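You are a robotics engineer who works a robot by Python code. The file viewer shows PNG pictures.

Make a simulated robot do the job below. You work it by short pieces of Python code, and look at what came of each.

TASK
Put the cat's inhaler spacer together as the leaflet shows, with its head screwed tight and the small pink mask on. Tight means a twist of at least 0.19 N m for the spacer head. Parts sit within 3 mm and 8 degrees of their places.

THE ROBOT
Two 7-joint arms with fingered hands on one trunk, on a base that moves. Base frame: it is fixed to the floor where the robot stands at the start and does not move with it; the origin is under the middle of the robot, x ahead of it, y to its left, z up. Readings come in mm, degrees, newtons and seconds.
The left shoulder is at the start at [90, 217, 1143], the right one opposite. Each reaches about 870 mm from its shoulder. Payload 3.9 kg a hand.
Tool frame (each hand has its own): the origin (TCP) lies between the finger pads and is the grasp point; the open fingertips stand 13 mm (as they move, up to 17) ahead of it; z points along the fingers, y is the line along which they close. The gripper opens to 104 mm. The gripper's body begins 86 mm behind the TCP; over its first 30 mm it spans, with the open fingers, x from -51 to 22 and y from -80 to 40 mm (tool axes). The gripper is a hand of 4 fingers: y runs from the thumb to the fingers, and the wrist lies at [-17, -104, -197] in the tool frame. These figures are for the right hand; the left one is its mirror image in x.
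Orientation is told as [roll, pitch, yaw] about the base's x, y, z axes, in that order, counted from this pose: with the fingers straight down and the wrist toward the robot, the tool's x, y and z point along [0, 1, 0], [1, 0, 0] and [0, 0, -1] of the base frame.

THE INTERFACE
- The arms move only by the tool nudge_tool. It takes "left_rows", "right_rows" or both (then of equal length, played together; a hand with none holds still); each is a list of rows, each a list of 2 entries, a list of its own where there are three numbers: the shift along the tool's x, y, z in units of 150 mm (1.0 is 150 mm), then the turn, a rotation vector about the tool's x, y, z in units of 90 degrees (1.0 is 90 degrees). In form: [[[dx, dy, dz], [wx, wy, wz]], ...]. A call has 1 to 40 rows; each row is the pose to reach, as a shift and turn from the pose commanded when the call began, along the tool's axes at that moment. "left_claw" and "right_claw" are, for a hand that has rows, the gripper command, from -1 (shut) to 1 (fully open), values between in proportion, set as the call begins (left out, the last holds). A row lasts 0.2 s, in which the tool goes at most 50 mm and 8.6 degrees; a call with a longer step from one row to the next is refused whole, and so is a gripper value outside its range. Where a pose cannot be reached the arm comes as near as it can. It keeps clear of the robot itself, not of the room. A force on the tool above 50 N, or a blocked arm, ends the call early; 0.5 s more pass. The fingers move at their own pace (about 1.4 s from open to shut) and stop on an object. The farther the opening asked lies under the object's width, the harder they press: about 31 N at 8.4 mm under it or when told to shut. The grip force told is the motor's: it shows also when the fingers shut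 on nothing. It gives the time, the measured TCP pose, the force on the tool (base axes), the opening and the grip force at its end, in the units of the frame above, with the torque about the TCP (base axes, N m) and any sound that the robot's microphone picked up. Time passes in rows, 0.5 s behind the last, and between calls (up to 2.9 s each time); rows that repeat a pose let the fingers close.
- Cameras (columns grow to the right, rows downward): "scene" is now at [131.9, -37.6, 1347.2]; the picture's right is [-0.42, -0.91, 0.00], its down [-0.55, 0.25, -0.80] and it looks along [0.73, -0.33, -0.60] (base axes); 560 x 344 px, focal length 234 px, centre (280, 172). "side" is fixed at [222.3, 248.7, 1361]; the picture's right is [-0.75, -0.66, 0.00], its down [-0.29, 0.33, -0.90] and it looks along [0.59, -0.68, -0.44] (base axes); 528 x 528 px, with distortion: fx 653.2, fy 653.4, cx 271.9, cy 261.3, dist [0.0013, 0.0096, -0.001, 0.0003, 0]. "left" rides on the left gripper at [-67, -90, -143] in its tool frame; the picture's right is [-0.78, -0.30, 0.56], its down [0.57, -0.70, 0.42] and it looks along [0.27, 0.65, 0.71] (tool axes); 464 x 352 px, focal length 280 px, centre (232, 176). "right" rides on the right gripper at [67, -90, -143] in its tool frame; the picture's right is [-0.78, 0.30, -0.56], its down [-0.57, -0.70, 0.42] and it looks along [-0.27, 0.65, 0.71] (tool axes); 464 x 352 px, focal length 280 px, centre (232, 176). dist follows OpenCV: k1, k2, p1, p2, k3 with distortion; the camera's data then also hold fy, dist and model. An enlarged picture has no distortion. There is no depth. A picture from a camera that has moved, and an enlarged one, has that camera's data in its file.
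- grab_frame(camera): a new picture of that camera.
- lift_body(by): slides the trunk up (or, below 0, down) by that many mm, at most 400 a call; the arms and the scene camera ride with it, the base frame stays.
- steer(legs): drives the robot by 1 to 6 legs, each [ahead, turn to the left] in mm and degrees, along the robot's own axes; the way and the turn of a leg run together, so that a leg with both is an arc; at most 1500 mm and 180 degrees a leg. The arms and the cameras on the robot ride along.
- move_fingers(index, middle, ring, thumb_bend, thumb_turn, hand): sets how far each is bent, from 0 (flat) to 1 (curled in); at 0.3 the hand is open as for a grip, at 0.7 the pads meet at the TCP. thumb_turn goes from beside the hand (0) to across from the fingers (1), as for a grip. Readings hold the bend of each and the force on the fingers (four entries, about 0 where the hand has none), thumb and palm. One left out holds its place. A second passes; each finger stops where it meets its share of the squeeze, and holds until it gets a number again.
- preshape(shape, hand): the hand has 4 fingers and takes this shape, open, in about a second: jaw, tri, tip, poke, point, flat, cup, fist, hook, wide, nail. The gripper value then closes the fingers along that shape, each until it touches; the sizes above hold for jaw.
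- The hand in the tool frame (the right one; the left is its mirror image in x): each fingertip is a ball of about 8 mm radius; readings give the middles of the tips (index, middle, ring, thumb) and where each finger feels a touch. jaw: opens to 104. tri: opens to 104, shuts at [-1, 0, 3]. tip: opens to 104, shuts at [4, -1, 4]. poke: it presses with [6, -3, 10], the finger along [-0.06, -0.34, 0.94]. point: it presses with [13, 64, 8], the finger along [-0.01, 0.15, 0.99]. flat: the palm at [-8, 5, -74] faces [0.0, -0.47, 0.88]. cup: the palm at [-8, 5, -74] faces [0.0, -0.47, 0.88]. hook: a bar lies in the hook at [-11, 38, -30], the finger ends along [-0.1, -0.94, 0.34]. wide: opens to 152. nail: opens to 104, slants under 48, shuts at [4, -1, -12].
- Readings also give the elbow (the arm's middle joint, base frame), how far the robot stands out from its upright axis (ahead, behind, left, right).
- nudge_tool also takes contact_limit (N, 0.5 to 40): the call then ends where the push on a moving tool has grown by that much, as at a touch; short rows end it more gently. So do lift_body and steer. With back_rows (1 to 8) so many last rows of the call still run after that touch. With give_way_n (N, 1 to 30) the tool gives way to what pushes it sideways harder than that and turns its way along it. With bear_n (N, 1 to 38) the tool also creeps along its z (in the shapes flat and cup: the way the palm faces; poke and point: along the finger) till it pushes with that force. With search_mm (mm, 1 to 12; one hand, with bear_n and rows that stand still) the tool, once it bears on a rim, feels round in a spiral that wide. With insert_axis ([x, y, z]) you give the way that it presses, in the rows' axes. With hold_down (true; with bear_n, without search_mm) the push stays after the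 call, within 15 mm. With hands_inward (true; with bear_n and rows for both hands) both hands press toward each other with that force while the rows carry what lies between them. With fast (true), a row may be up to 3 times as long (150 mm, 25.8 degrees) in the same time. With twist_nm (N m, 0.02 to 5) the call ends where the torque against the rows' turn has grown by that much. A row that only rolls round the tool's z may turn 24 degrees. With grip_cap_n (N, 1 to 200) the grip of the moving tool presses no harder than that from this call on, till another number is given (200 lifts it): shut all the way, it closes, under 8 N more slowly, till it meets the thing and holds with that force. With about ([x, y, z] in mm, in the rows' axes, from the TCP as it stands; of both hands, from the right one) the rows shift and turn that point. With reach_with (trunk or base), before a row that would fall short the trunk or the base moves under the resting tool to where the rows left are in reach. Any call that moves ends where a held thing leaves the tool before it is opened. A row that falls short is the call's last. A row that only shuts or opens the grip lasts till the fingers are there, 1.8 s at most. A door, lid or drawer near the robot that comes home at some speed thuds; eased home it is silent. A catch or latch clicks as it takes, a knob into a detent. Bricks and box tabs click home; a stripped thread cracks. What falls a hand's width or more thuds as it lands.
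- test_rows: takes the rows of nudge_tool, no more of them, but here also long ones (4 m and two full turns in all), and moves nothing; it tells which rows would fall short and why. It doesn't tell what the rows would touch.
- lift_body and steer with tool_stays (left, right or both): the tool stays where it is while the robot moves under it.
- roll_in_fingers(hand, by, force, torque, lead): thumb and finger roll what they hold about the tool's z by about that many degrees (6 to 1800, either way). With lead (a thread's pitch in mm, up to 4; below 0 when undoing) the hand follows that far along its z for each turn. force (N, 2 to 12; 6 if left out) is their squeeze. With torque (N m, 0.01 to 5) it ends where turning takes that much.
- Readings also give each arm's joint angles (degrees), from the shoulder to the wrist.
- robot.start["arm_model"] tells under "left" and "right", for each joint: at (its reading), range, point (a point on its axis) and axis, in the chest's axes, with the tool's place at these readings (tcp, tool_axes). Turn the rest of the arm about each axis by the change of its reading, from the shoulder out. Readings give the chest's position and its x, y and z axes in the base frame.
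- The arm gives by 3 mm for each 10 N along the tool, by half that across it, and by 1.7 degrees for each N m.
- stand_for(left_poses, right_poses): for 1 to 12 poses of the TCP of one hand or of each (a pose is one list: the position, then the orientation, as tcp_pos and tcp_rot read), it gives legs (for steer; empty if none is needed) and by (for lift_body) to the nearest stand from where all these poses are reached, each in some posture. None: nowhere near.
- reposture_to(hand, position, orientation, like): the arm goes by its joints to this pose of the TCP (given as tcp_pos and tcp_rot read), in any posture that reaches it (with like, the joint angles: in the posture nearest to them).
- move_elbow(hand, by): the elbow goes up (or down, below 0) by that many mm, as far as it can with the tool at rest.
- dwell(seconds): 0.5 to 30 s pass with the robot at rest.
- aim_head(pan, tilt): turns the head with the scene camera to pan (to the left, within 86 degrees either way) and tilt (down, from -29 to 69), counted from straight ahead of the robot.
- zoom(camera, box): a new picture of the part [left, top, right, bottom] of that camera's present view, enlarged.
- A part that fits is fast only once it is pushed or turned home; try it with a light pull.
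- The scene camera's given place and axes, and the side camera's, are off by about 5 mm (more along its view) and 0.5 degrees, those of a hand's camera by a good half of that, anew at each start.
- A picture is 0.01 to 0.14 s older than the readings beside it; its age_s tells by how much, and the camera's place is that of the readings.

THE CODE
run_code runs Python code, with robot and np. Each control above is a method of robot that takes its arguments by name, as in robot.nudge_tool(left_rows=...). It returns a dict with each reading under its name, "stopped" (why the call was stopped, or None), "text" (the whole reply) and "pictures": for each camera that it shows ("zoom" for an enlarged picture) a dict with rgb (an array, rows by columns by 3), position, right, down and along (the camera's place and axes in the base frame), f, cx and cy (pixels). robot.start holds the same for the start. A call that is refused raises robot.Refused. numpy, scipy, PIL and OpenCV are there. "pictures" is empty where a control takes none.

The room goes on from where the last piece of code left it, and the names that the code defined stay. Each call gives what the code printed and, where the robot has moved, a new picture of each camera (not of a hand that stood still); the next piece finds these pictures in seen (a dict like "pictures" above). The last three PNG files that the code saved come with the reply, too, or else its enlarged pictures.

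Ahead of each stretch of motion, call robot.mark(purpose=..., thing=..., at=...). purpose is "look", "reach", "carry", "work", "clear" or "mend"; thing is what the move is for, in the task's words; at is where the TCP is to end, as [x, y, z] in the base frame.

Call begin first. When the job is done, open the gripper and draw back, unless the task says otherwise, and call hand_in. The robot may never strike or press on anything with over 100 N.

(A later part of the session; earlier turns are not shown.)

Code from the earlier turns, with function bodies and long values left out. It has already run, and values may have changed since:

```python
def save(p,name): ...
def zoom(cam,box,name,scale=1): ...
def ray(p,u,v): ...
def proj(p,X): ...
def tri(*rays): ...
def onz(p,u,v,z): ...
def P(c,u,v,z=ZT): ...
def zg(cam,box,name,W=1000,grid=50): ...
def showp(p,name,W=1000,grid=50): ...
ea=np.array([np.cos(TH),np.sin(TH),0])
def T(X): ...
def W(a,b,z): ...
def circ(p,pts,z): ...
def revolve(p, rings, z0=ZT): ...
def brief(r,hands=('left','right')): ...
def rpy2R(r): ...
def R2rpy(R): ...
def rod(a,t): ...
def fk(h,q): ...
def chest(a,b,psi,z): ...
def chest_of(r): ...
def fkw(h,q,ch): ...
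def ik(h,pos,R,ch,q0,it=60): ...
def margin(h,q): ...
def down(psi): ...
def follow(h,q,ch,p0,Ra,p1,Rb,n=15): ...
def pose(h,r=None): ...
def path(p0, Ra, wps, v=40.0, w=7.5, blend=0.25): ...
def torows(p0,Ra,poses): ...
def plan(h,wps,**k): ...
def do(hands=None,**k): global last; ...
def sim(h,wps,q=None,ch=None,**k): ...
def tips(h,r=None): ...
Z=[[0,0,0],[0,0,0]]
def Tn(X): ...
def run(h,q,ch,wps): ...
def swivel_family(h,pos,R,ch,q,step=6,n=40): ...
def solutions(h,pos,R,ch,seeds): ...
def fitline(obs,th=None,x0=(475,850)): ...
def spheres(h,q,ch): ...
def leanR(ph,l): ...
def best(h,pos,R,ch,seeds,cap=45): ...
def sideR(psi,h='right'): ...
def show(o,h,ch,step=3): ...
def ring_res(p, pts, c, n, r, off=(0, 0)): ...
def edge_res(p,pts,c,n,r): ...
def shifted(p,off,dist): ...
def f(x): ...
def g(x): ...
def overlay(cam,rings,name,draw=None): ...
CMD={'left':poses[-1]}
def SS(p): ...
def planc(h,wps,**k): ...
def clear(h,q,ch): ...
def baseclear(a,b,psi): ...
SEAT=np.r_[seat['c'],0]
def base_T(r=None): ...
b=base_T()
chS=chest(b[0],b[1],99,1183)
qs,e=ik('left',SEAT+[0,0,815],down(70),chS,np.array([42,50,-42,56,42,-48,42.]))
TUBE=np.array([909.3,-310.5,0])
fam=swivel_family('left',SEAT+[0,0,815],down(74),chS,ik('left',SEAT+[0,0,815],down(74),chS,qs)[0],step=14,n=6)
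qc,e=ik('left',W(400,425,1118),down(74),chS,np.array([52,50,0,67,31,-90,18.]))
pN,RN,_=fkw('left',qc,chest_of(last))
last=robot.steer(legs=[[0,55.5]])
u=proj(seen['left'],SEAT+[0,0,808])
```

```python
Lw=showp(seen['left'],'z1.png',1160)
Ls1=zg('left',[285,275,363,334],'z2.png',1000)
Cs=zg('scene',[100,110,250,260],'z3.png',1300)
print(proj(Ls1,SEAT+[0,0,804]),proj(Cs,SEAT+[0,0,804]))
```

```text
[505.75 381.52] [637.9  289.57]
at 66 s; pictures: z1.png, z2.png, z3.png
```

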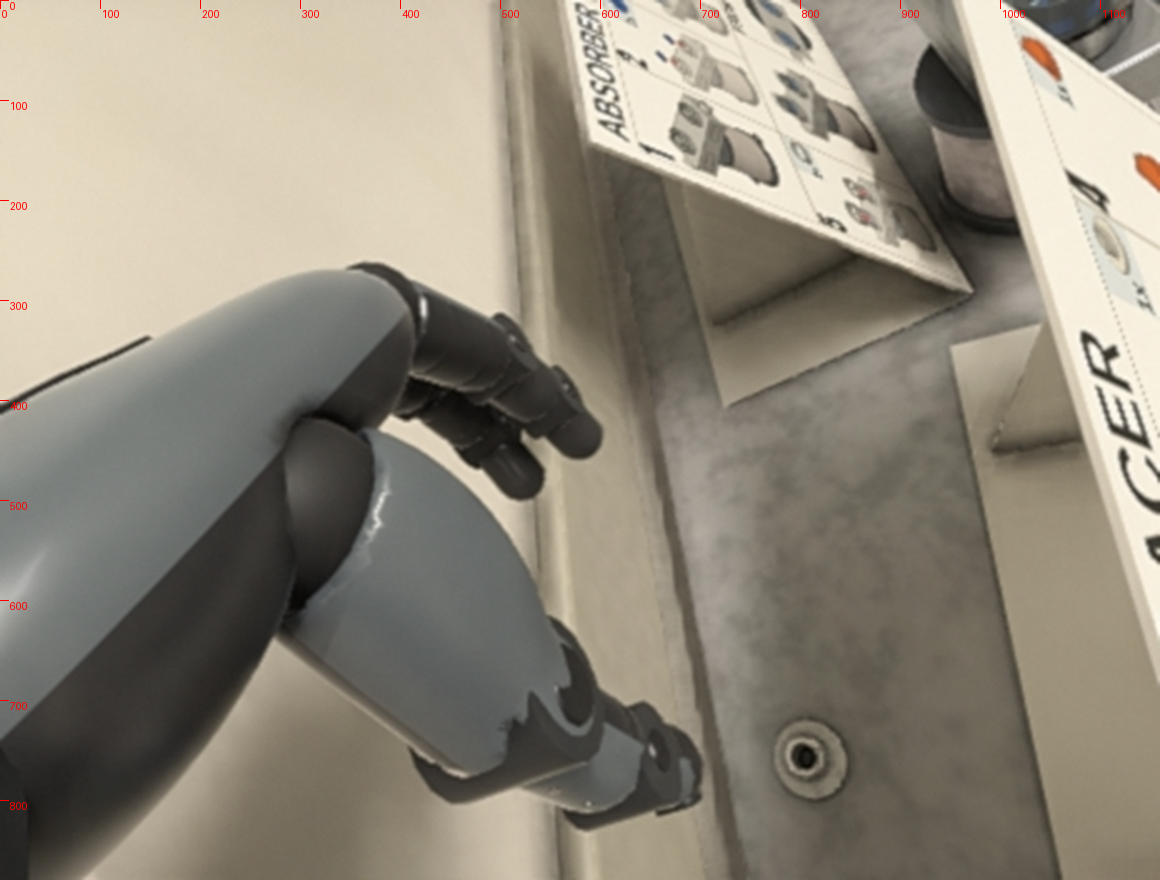

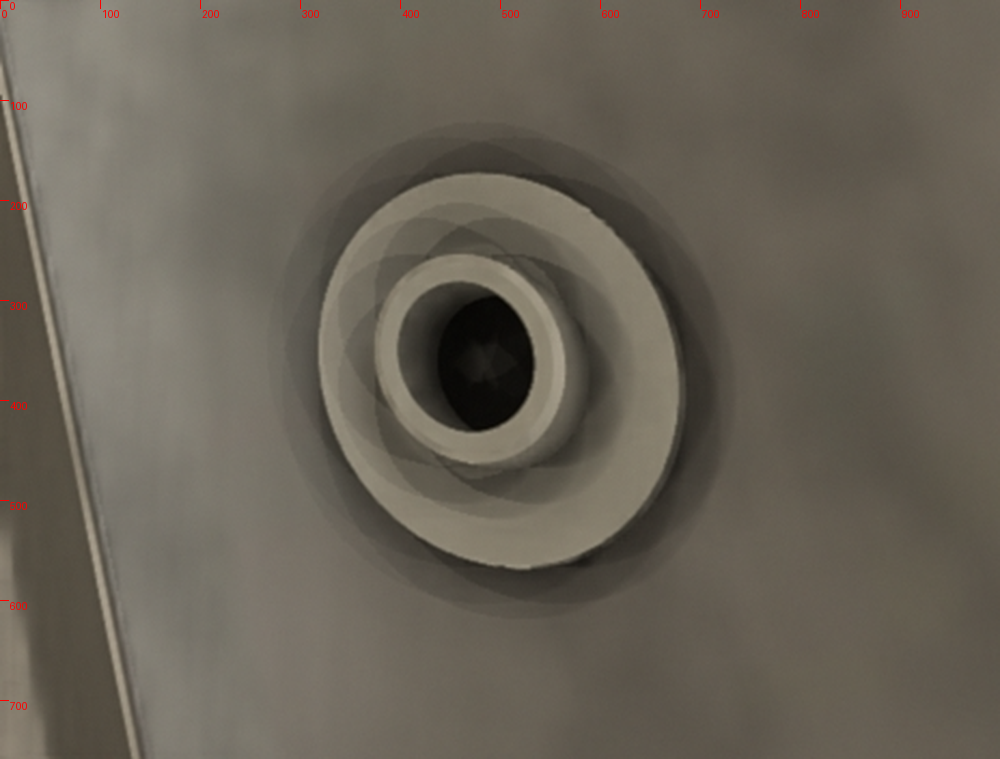

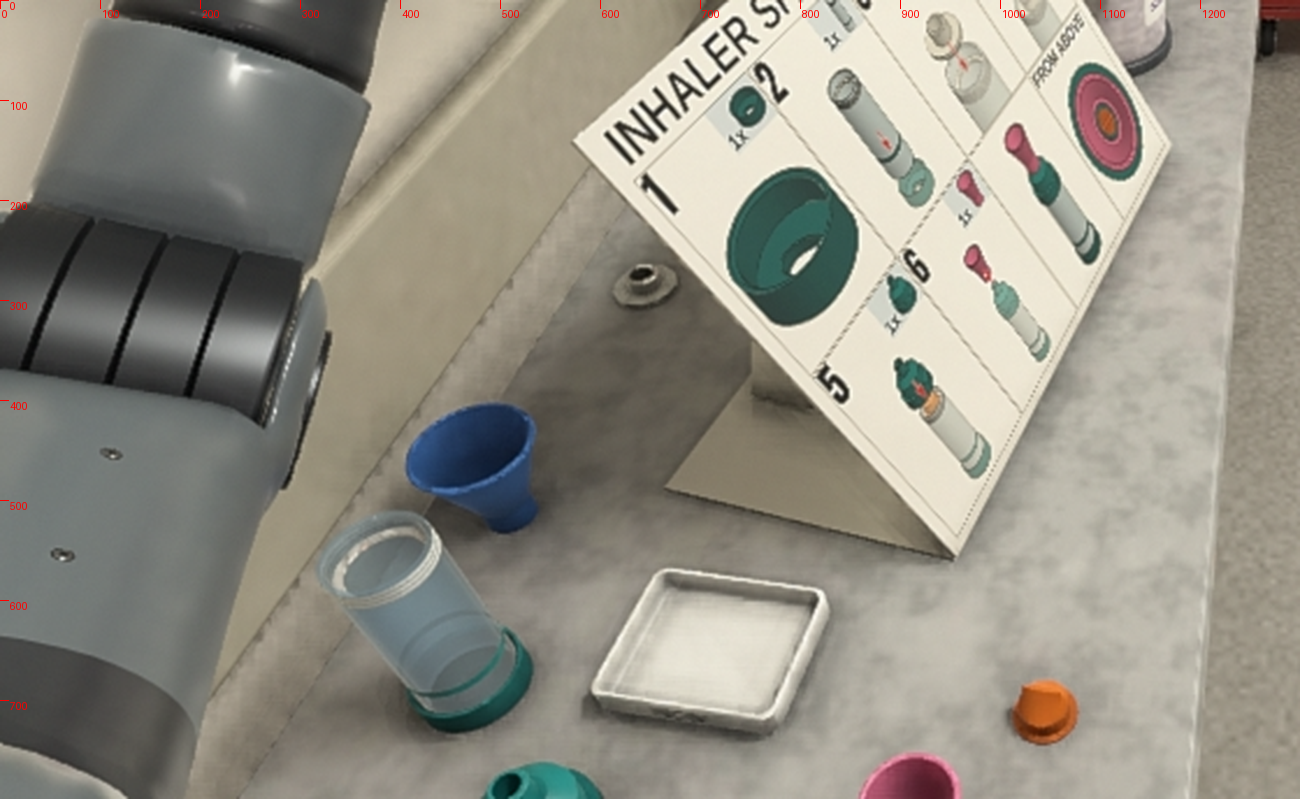

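```python
c,rr,e=circ(Ls1,[(318,350),(350,245),(420,185),(490,172),(590,212),(660,305),(680,400),(650,500),(590,555),(525,569),(430,540),(350,455)],803.7); print(c,rr,e,T(np.r_[c,0]))
print(circ(Ls1,[(397,350),(420,295),(465,281),(515,305),(535,365),(510,420),(475,432),(420,405)],813.7))
print('leaf edge',[T(onz(Lw,*uv,1065)) for uv in [(955,0),(1060,355),(1159,685)]])
print('rail top front',[T(onz(Lw,*uv,955)) for uv in [(535,100),(590,870)]],'rail low',[T(onz(Lw,*uv,845)) for uv in [(630,400),(725,870)]],'table edge',[T(onz(Lw,*uv,801)) for uv in [(655,400),(748,870)]])
SEAT=np.r_[c,0]; ch=chest_of(last)
wps=[(W(402,445,1040),down(75)),(SEAT+[0,0,930],down(75)),(SEAT+[0,0,850],down(75))]
o=sim('left',wps); show(o,'left',ch,1)
```

```text
[1056.46 -589.54] 21.153735732768066 0.38299945600746454 [408.67 446.86   0.  ]
(array([1056.62, -589.7 ]), np.float64(8.025142500823211), np.float64(0.14190859032134107))
leaf edge [array([ 197.42,  648.51, 1065.  ]), array([ 235.58,  488.02, 1065.  ]), array([ 255.2 ,  404.47, 1065.  ])]
rail top front [array([ 446.  , 1019.46,  955.  ]), array([475.33, 399.22, 955.  ])] rail low [array([459.36, 728.47, 845.  ]), array([459.07, 396.21, 845.  ])] table edge [array([455.07, 752.77, 801.  ]), array([463.74, 396.51, 801.  ])]
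[ 51.  51.   1.  68.  31. -90.  18.] 0.0 m 25 elbow [ 320.   49. 1115.] wrist [ 357.  340. 1306.] (75, 68, 112)
[ 48.  51.   2.  68.  31. -88.  17.] 0.0 m 27 elbow [ 326.   41. 1102.] wrist [ 370.  340. 1280.] (62, 54, 103)
[ 44.  50.   3.  68.  30. -84.  17.] 0.0 m 31 elbow [ 331.   32. 1087.] wrist [ 384.  340. 1244.] (48, 38, 89)
[ 40.  49.   4.  67.  30. -80.  17.] 0.0 m 35 elbow [ 333.   23. 1071.] wrist [ 393.  340. 1206.] (40, 29, 76)
[ 37.  47.   3.  66.  29. -75.  17.] 0.0 m 40 elbow [ 332.   15. 1056.] wrist [ 395.  341. 1166.] (37, 26, 55)
[ 35.  46.   3.  64.  28. -71.  17.] 0.0 m 44 elbow [ 329.    8. 1043.] wrist [ 397.  341. 1126.] (35, 12, 34)
[ 33.  44.   2.  61.  28. -66.  17.] 0.0 m 49 elbow [ 324.    4. 1032.] wrist [ 398.  342. 1086.] (35, 11, 37)
[ 32.  42.   1.  58.  27. -62.  17.] 0.0 m 53 elbow [ 319.    2. 1026.] wrist [ 398.  342. 1056.] (35, 9, 38)
[ 32.  42.   1.  57.  27. -60.  17.] 0.0 m 55 elbow [ 317.    2. 1024.] wrist [ 398.  342. 1047.] (35, 9, 39)
[ 32.  42.   1.  57.  27. -60.  17.] 0.0 m 55 elbow [ 317.    2. 1024.] wrist [ 398.  342. 1047.] (35, 9, 39)
at 66 s; pictures: none, as the robot has not moved
```

```python
wps=[(W(402,445,1040),down(75)),(SEAT+[0,0,935]-2*ea,down(75)),(SEAT+[0,0,848]-2*ea,down(75))]
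rows=plan('left',wps,v=30); print(robot.test_rows(left_rows=rows)['text'])
do(left_rows=rows,left_claw=-0.1)
print(clear('left',np.array(last['left_joint angles']),chest_of(last)),last['left_fingertips'])
Ls1=zg('left',[180,150,360,310],'z1.png',1100)
Cs=zg('scene',[125,115,218,185],'z2.png',1200)
```

```text
every row is in reach
left fingertips at the last pose, as now bent (base frame): [[1072.0, -632.0, 844.0], [1090.0, -619.0, 844.0], [1073.0, -566.0, 902.0], [1025.0, -553.0, 845.0]]
t 68.5 stopped None robot [363.4, -45.8, -79.3] T [ -20.87 -322.21] psi 102.0 chest z 1182.0
left tcp [1054.6, -590.1, 847.3] T [406.74 446.66 847.3 ] rot [-0.1, 0.0, -52.2] F [0.4, 0.7, -0.1] M [0.05, 0.01, -0.02] w 45.0 g 0.1 ff [0.0, 0.1, 0.1, 0.0, 0.1, 0.0]
   q [32.3, 41.2, 1.5, 56.9, 26.3, -60.0, 16.4] elbow T [ 315.87    2.6  1025.  ]
  >> left joints allow a turn about the tool's z of: [40.0, -60.0]
(35, 10, 39) [[-10.2, 31.0, 3.6], [11.4, 31.0, 3.6], [29.6, -6.8, -54.2], [0.2, -31.6, 3.1]]
at 68 s; pictures: scene, left, side, z1.png, z2.png
```

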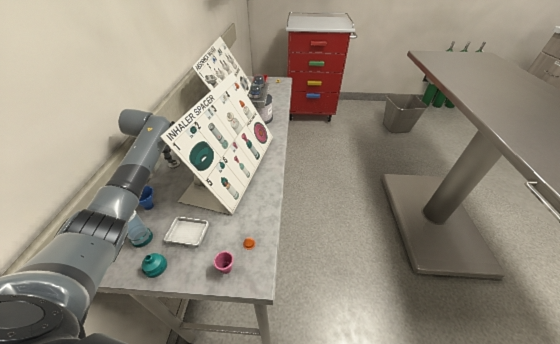

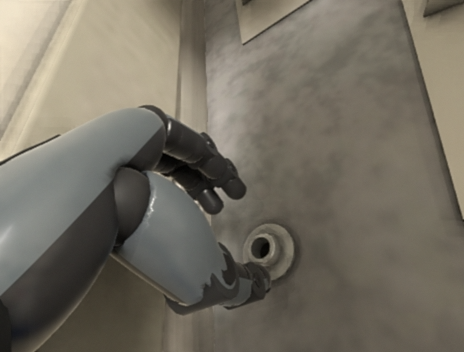

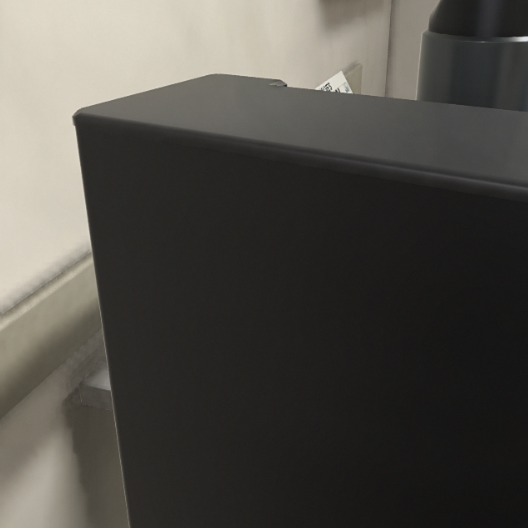

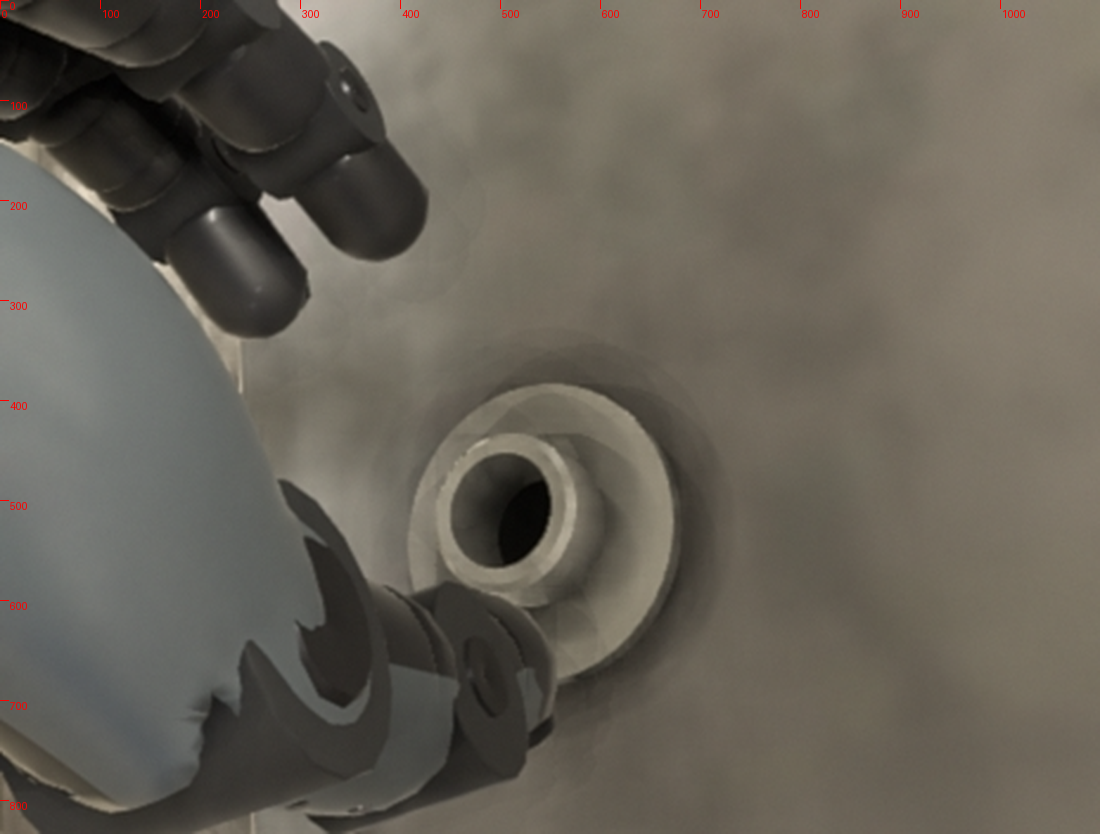

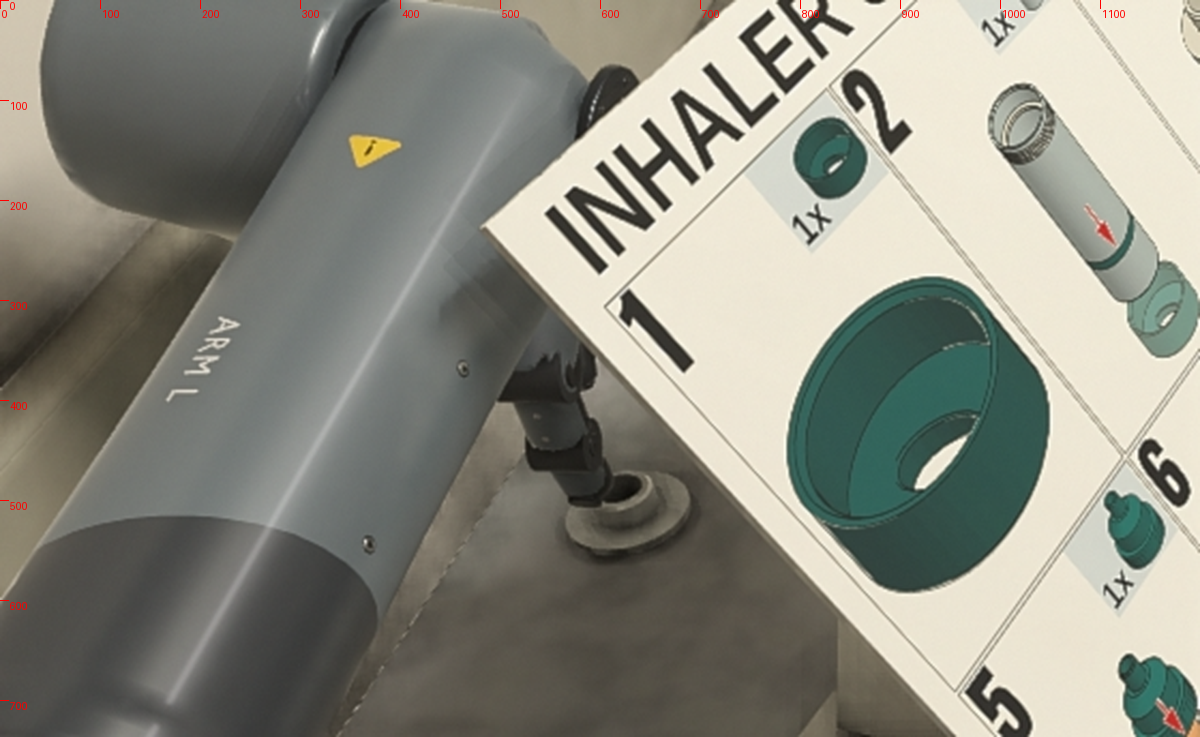

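```python
p,R=pose('left'); tp=tips('left'); u=proj(Ls1,tp); print(u, 'ball px',8*Ls1['f']/((tp[0]-Ls1['position'])@Ls1['along']))
dep=(tp[:2]-Ls1['position'])@Ls1['along']; off=(np.array([[375,208],[256,285]])-u[:2])*(dep/Ls1['f'])[:,None]; print('tip offset mm',off)
disc=[(408,540),(430,465),(490,400),(550,383),(620,405),(665,465),(673,530),(650,605),(600,660)]
hole=[(450,515),(470,468),(505,452),(540,468),(552,505),(535,550),(500,568),(465,555)]
LOFF=-off.mean(0)
for cam in (Ls1,shifted(Ls1,LOFF,0)):
    for z in (801,803.7,806):
        c,rr,e=circ(cam,disc,z); c2,r2,e2=circ(cam,hole,z+10); print(z,R.T@(np.r_[c,z]-p),round(rr,2),R.T@(np.r_[c2,z+10]-p),round(r2,2))
```

```text
[[ 369.14  221.92]
 [ 249.41  307.82]
 [-150.23  504.29]
 [ 465.96  691.46]] ball px 58.5807642421244
tip offset mm [[ 0.8  -1.9 ]
 [ 0.93 -3.21]]
801 [ 0.52  1.26 46.3 ] 21.54 [ 0.7   1.32 36.3 ] 8.18
803.7 [-0.44 -0.02 43.6 ] 21.24 [-0.32 -0.04 33.6 ] 8.06
806 [-1.26 -1.12 41.3 ] 20.98 [-1.19 -1.2  31.3 ] 7.96
801 [ 2.43 -0.55 46.3 ] 21.48 [ 2.6  -0.52 36.3 ] 8.16
803.7 [ 1.47 -1.84 43.6 ] 21.17 [ 1.59 -1.88 33.6 ] 8.03
806 [ 0.65 -2.94 41.3 ] 20.91 [ 0.72 -3.04 31.3 ] 7.93
at 68 s; pictures: none, as the robot has not moved
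```

```python
p,R=pose('left'); tgt=np.r_[SEAT[:2]-2*ea[:2],0]
poses=[(p+[0,0,-z],R) for z in [4,9,14,19,24,28,30,31.5,33,34.5,36,37.5,39]]
do(left_rows=torows(p,R,poses),contact_limit=2.5)
print(last['left_fingertips'],[ (k,last[k]) for k in last if 'touch' in k])
Ls1=zg('left',[160,140,340,300],'z1.png',1100)
Cs=zg('scene',[125,125,218,185],'z2.png',1200)
```

```text
t 71.7 stopped stopped in row 13 (left hand): the force on the tool changed by as much as was asked; the commanded pose now lies on the row's line, as far along as the tool got robot [363.4, -45.8, -79.4] T [ -20.87 -322.21] psi 102.1 chest z 1182.0
left tcp [1053.7, -591.2, 813.3] T [405.48 447.33 813.3 ] rot [-0.1, -0.1, -52.4] F [-0.6, -0.4, 0.0] M [0.0, -0.01, 0.0] w 46.8 g 0.1 ff [0.1, 0.1, 0.1, 0.1, 0.3, 0.0]
   q [32.4, 39.4, 0.2, 52.2, 25.7, -55.0, 16.1] elbow T [ 307.17    2.65 1016.8 ]
  >> left joints allow a turn about the tool's z of: [30.0, -60.0]
  >> stopped in row 13 (left hand): the force on the tool changed by as much as was asked; the commanded pose now lies on the row's line, as far along as the tool got
[[-9.9, 31.4, 3.2], [11.4, 31.0, 3.6], [29.6, -6.8, -54.2], [0.2, -31.6, 3.1]] [('left_touch', [None, None, None, [-3.8, -35.7, 13.1]])]
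at 72 s; pictures: scene, left, side, z1.png, z2.png
```

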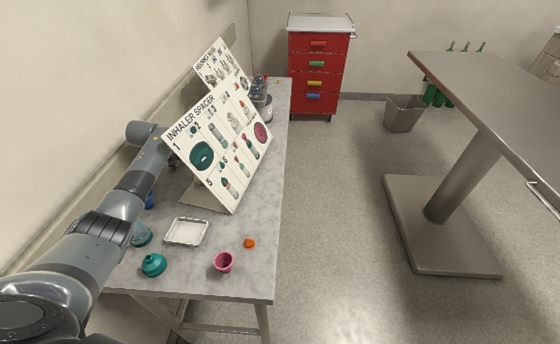

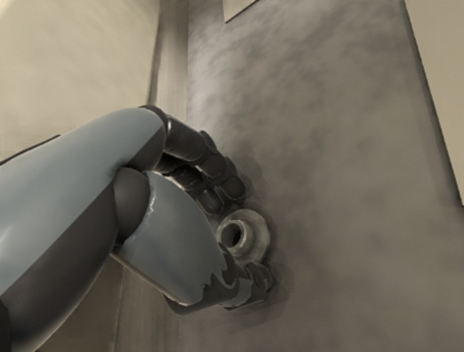

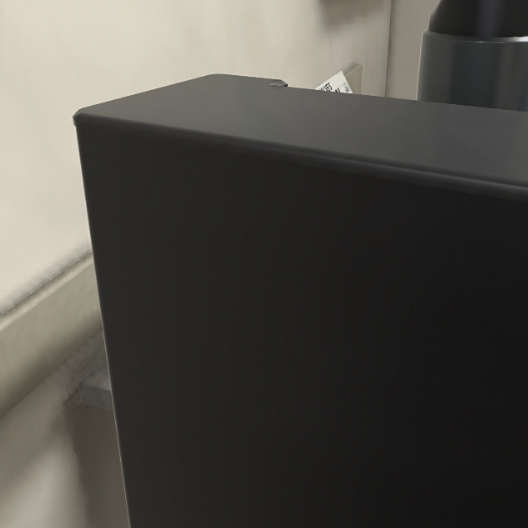

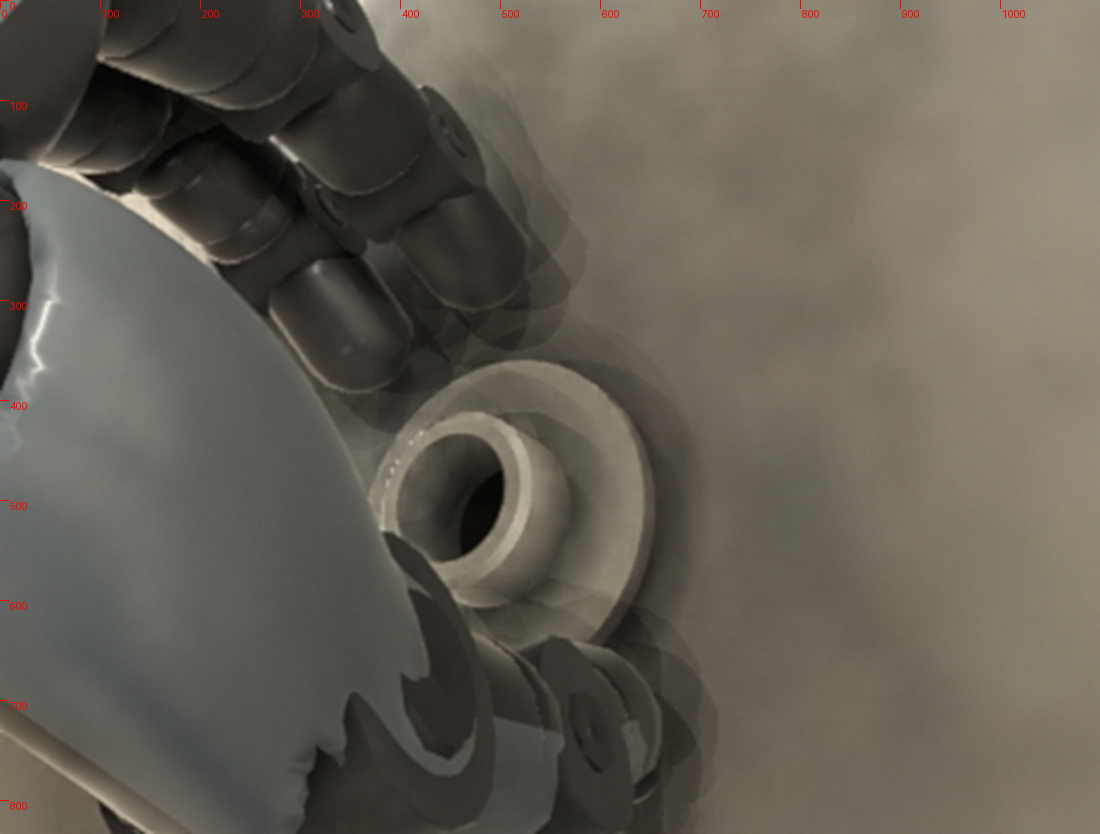

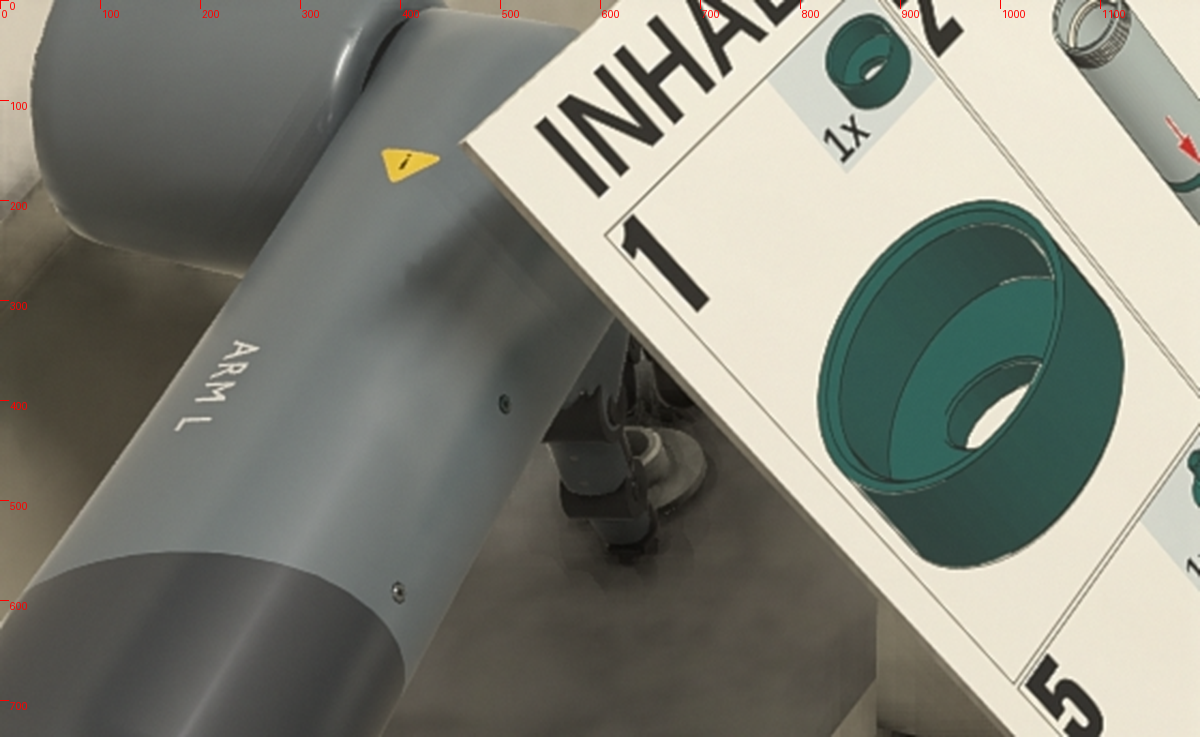

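```python
p,R=pose('left')
disc=[(368,500),(400,425),(460,375),(525,359),(590,385),(632,445),(645,510),(628,585),(595,632)]
hole=[(397,505),(420,455),(460,433),(492,447),(505,485),(488,535),(450,562)]
for cam in (Ls1,shifted(Ls1,LOFF,0)):
    c,rr,e=circ(cam,disc,803); c2,r2,e2=circ(cam,hole,813); print(R.T@(np.r_[c,803]-p),round(rr,2),R.T@(np.r_[c2,813]-p),round(r2,2))
robot.mark(purpose='reach',thing='valve seat',at=[float(v) for v in p+[0,0,3]])
tg=p+[0,0,2.8]+R@np.array([0.5,0,0])
do(left_rows=torows(p,R,[(tg,R)]*10),left_claw=-1,grip_cap_n=7.5); CMD['left']=(tg,R)
print(last['left_fingertips'],last.get('left_touch'))
Ls1=zg('left',[160,140,340,300],'z1.png',1100)
Cs=zg('scene',[125,125,218,185],'z2.png',1200)
```

```text
[ 2.12 -0.06 10.3 ] 21.62 [ 1.94 -0.04  0.3 ] 8.04
[ 3.97 -1.96 10.29] 21.53 [ 3.77 -1.97  0.29] 8.01
t 74.2 stopped None robot [363.4, -45.8, -79.3] T [ -20.87 -322.21] psi 102.0 chest z 1182.3
left tcp [1053.0, -590.0, 815.5] T [405.3  445.95 815.5 ] rot [-0.2, -0.2, -52.3] F [-0.2, 1.0, 1.3] M [0.01, -0.04, -0.01] w 21.5 g 4.8 ff [2.3, 3.5, 0.1, 0.0, 5.6, 0.0]
   q [32.2, 39.6, 0.4, 52.8, 25.6, -55.4, 16.2] elbow T [ 304.96    0.42 1016.  ]
  >> left joints allow a turn about the tool's z of: [30.0, -60.0]
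[[-7.7, 15.3, 3.8], [10.8, 19.1, 4.0], [30.3, -5.4, -62.9], [1.1, -22.1, 4.1]] [[-3.5, 15.4, 12.3], [7.1, 16.3, 12.0], None, [3.6, -22.5, 10.9]]
at 74 s; pictures: scene, left, side, z1.png, z2.png
```

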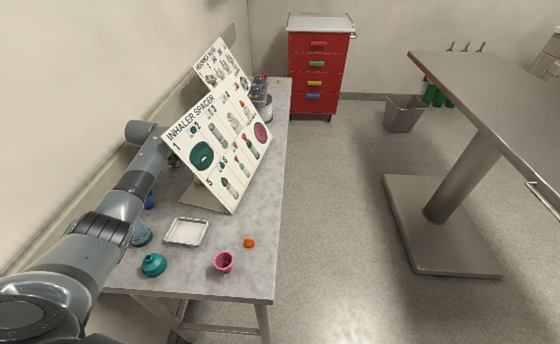

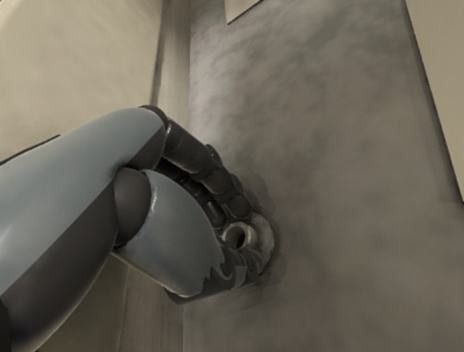

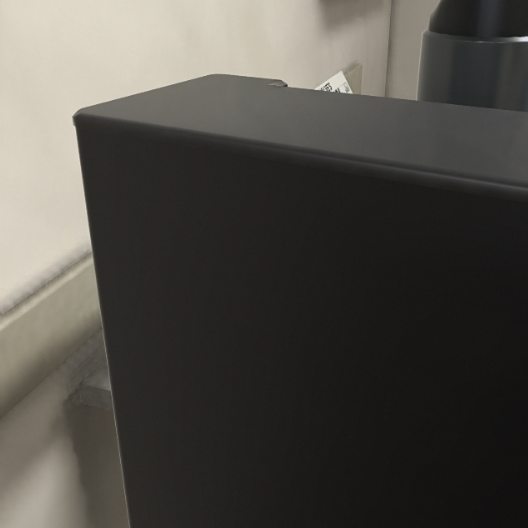

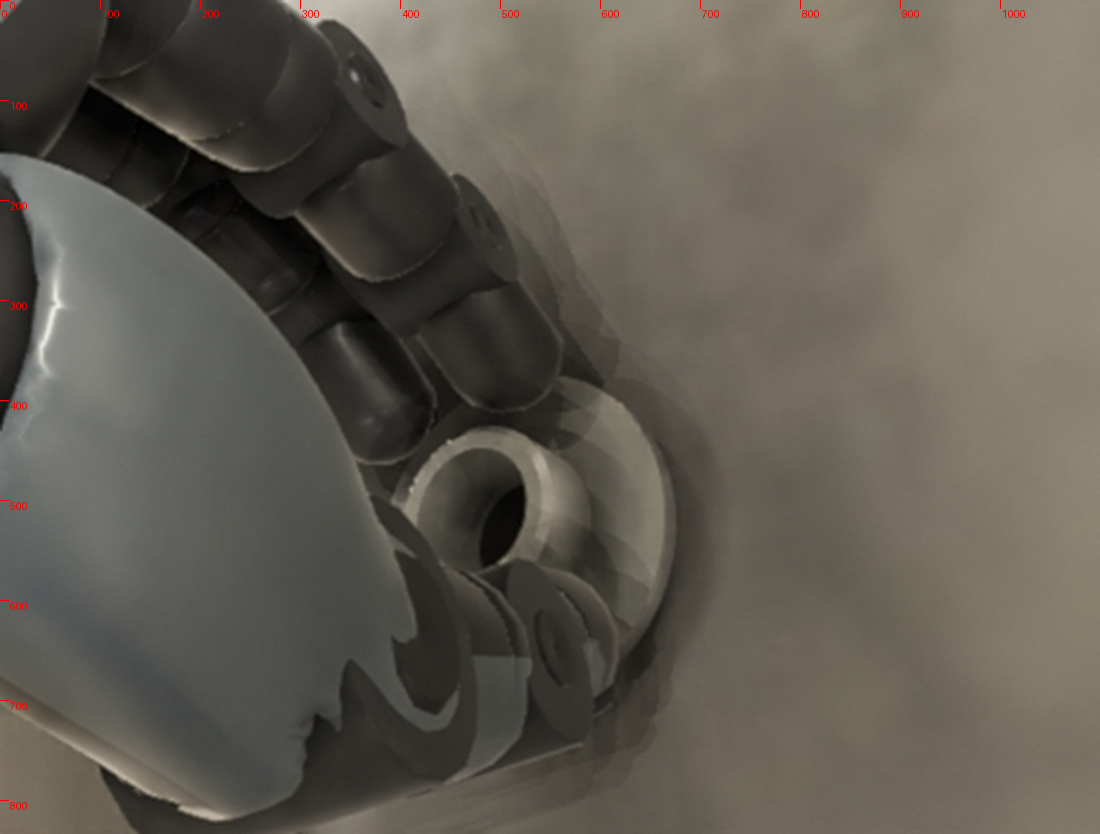

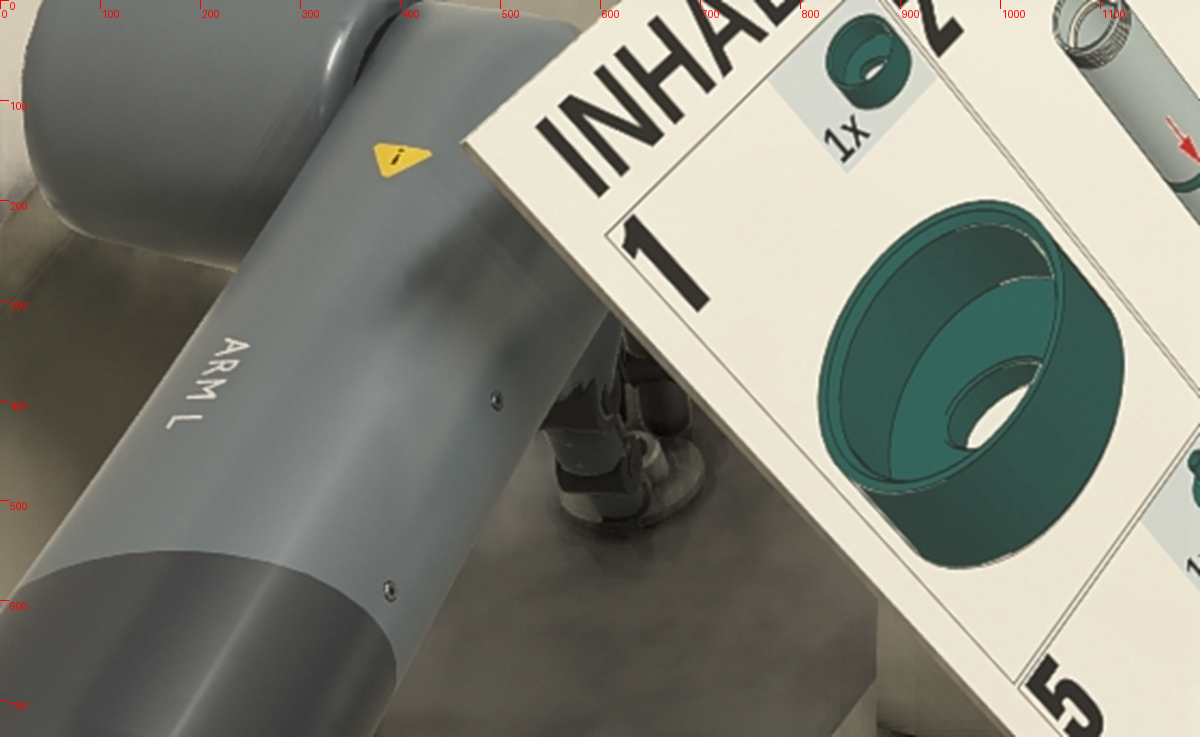

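```python
robot.mark(purpose='mend',thing='grip on the valve seat',at=[1053,-590,817])
pc,Rc=CMD['left']; tg=pc+[0,0,1.7]+Rc@np.array([0.7,-0.5,0])
do(left_rows=torows(pc,Rc,[(pc,Rc),(pc,Rc),(tg,Rc)]),left_claw=-0.42); CMD['left']=(tg,Rc)
print(last['left_fingertips'],last.get('left_touch'))
do(left_rows=[Z],left_claw=-1,grip_cap_n=7.5)
print(last['left_fingertips'],last.get('left_touch'))
Ls1=zg('left',[160,140,340,300],'z1.png',1100)
```

```text
t 75.9 stopped None robot [363.4, -45.8, -79.4] T [ -20.87 -322.21] psi 102.1 chest z 1182.3
left tcp [1054.1, -588.6, 817.4] T [406.85 445.08 817.4 ] rot [-0.2, -0.1, -52.3] F [-0.1, 0.7, -1.2] M [0.0, -0.03, 0.01] w 30.1 g 0.1 ff [0.0, 0.0, 0.0, 0.1, 0.0, 0.1]
   q [32.1, 39.7, 0.5, 53.1, 25.7, -55.7, 16.2] elbow T [ 308.95    1.76 1017.  ]
  >> left joints allow a turn about the tool's z of: [30.0, -60.0]
[[-8.9, 23.3, 4.1], [11.1, 23.3, 4.6], [30.1, -7.5, -54.1], [-0.9, -23.8, 3.2]] None
t 77.2 stopped None robot [363.4, -45.8, -79.3] T [ -20.87 -322.21] psi 102.0 chest z 1182.3
left tcp [1054.5, -587.7, 816.9] T [407.57 444.41 816.9 ] rot [-0.2, -0.2, -52.3] F [-0.3, 0.6, 1.3] M [0.0, 0.0, 0.01] w 12.4 g 4.0 ff [1.4, 2.7, 0.1, 0.0, 4.5, 0.0]
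   q [32.0, 39.7, 0.6, 53.3, 25.7, -55.7, 16.1] elbow T [ 308.95    1.76 1017.  ]
  >> left joints allow a turn about the tool's z of: [30.0, -60.0]
[[-8.5, 11.3, 4.0], [10.8, 13.1, 3.7], [30.2, -7.0, -55.5], [0.6, -17.9, 2.3]] [[-5.4, 5.8, 3.7], [9.0, 6.9, 4.5], None, [2.5, -12.2, 4.1]]
at 77 s; pictures: scene, left, side, z1.png
```

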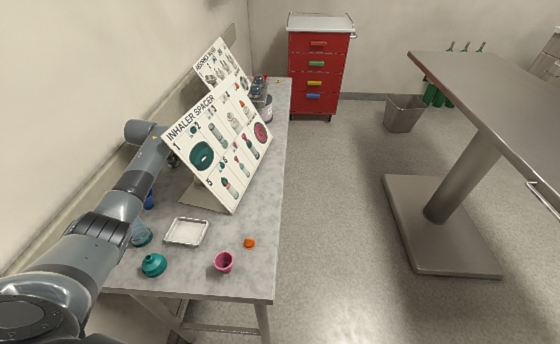

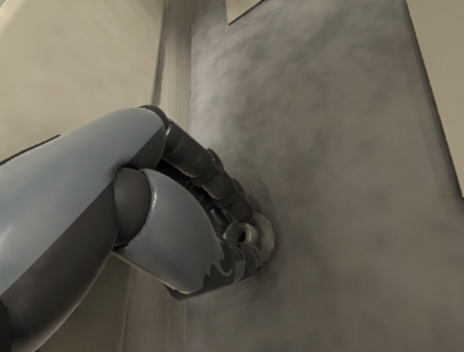

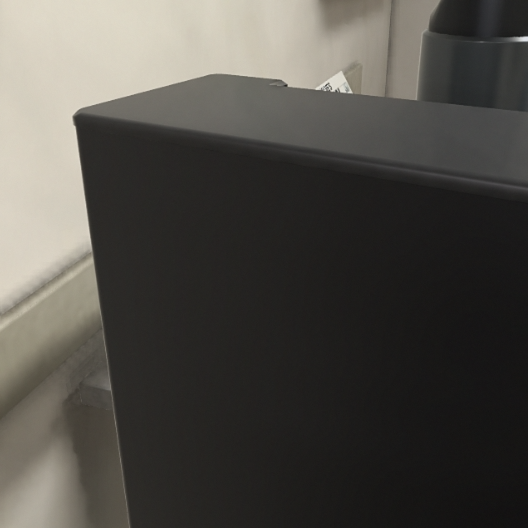

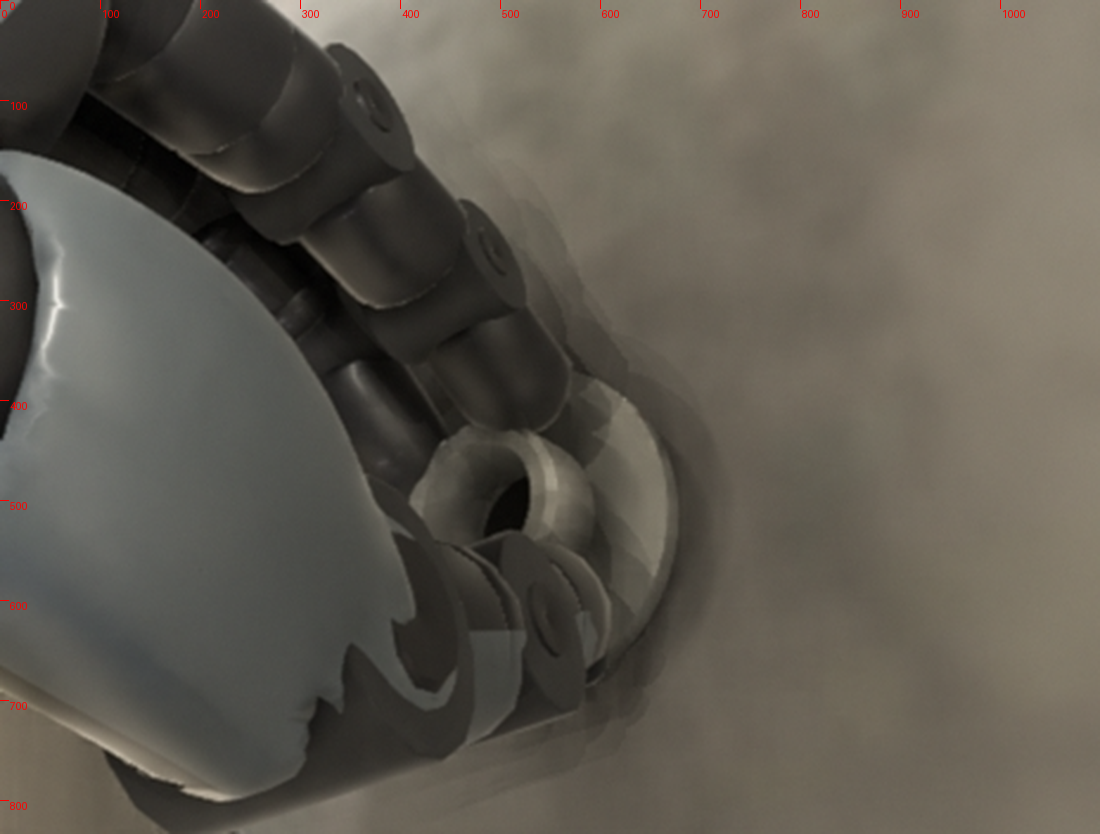

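```python
robot.mark(purpose='carry',thing='valve seat to the tube',at=[float(v) for v in TUBE+[0,0,935]])
pc,Rc=CMD['left']; poses=[(pc+[0,0,z]-min(z/20,1)*2*ea,Rc) for z in (2,7,15,25,35)]
do(left_rows=torows(pc,Rc,poses)); CMD['left']=poses[-1]
print(last['left_fingertips'],last.get('left_touch'))
Ls1=zg('left',[160,140,340,300],'z1.png',1100)
Cs=zg('scene',[125,115,218,175],'z2.png',1200)
```

```text
t 78.7 stopped None robot [363.4, -45.8, -79.3] T [ -20.87 -322.21] psi 102.0 chest z 1182.3
left tcp [1051.4, -590.9, 851.5] T [403.48 446.16 851.5 ] rot [-0.2, -0.2, -52.3] F [-0.6, 0.2, 1.4] M [0.0, 0.01, -0.01] w 11.3 g 5.8 ff [1.9, 3.5, 0.0, 0.1, 5.0, 0.0]
   q [31.7, 41.1, 1.9, 58.6, 25.8, -61.0, 16.9] elbow T [ 313.61    1.   1019.3 ]
  >> left joints allow a turn about the tool's z of: [40.0, -60.0]
[[-8.5, 11.3, 4.0], [10.8, 13.1, 3.7], [30.4, -5.2, -62.2], [0.6, -17.9, 2.3]] [[-4.8, 6.5, 5.5], [8.5, 7.7, 5.1], None, [1.7, -11.1, 5.7]]
at 79 s; pictures: scene, left, side, z1.png, z2.png
```

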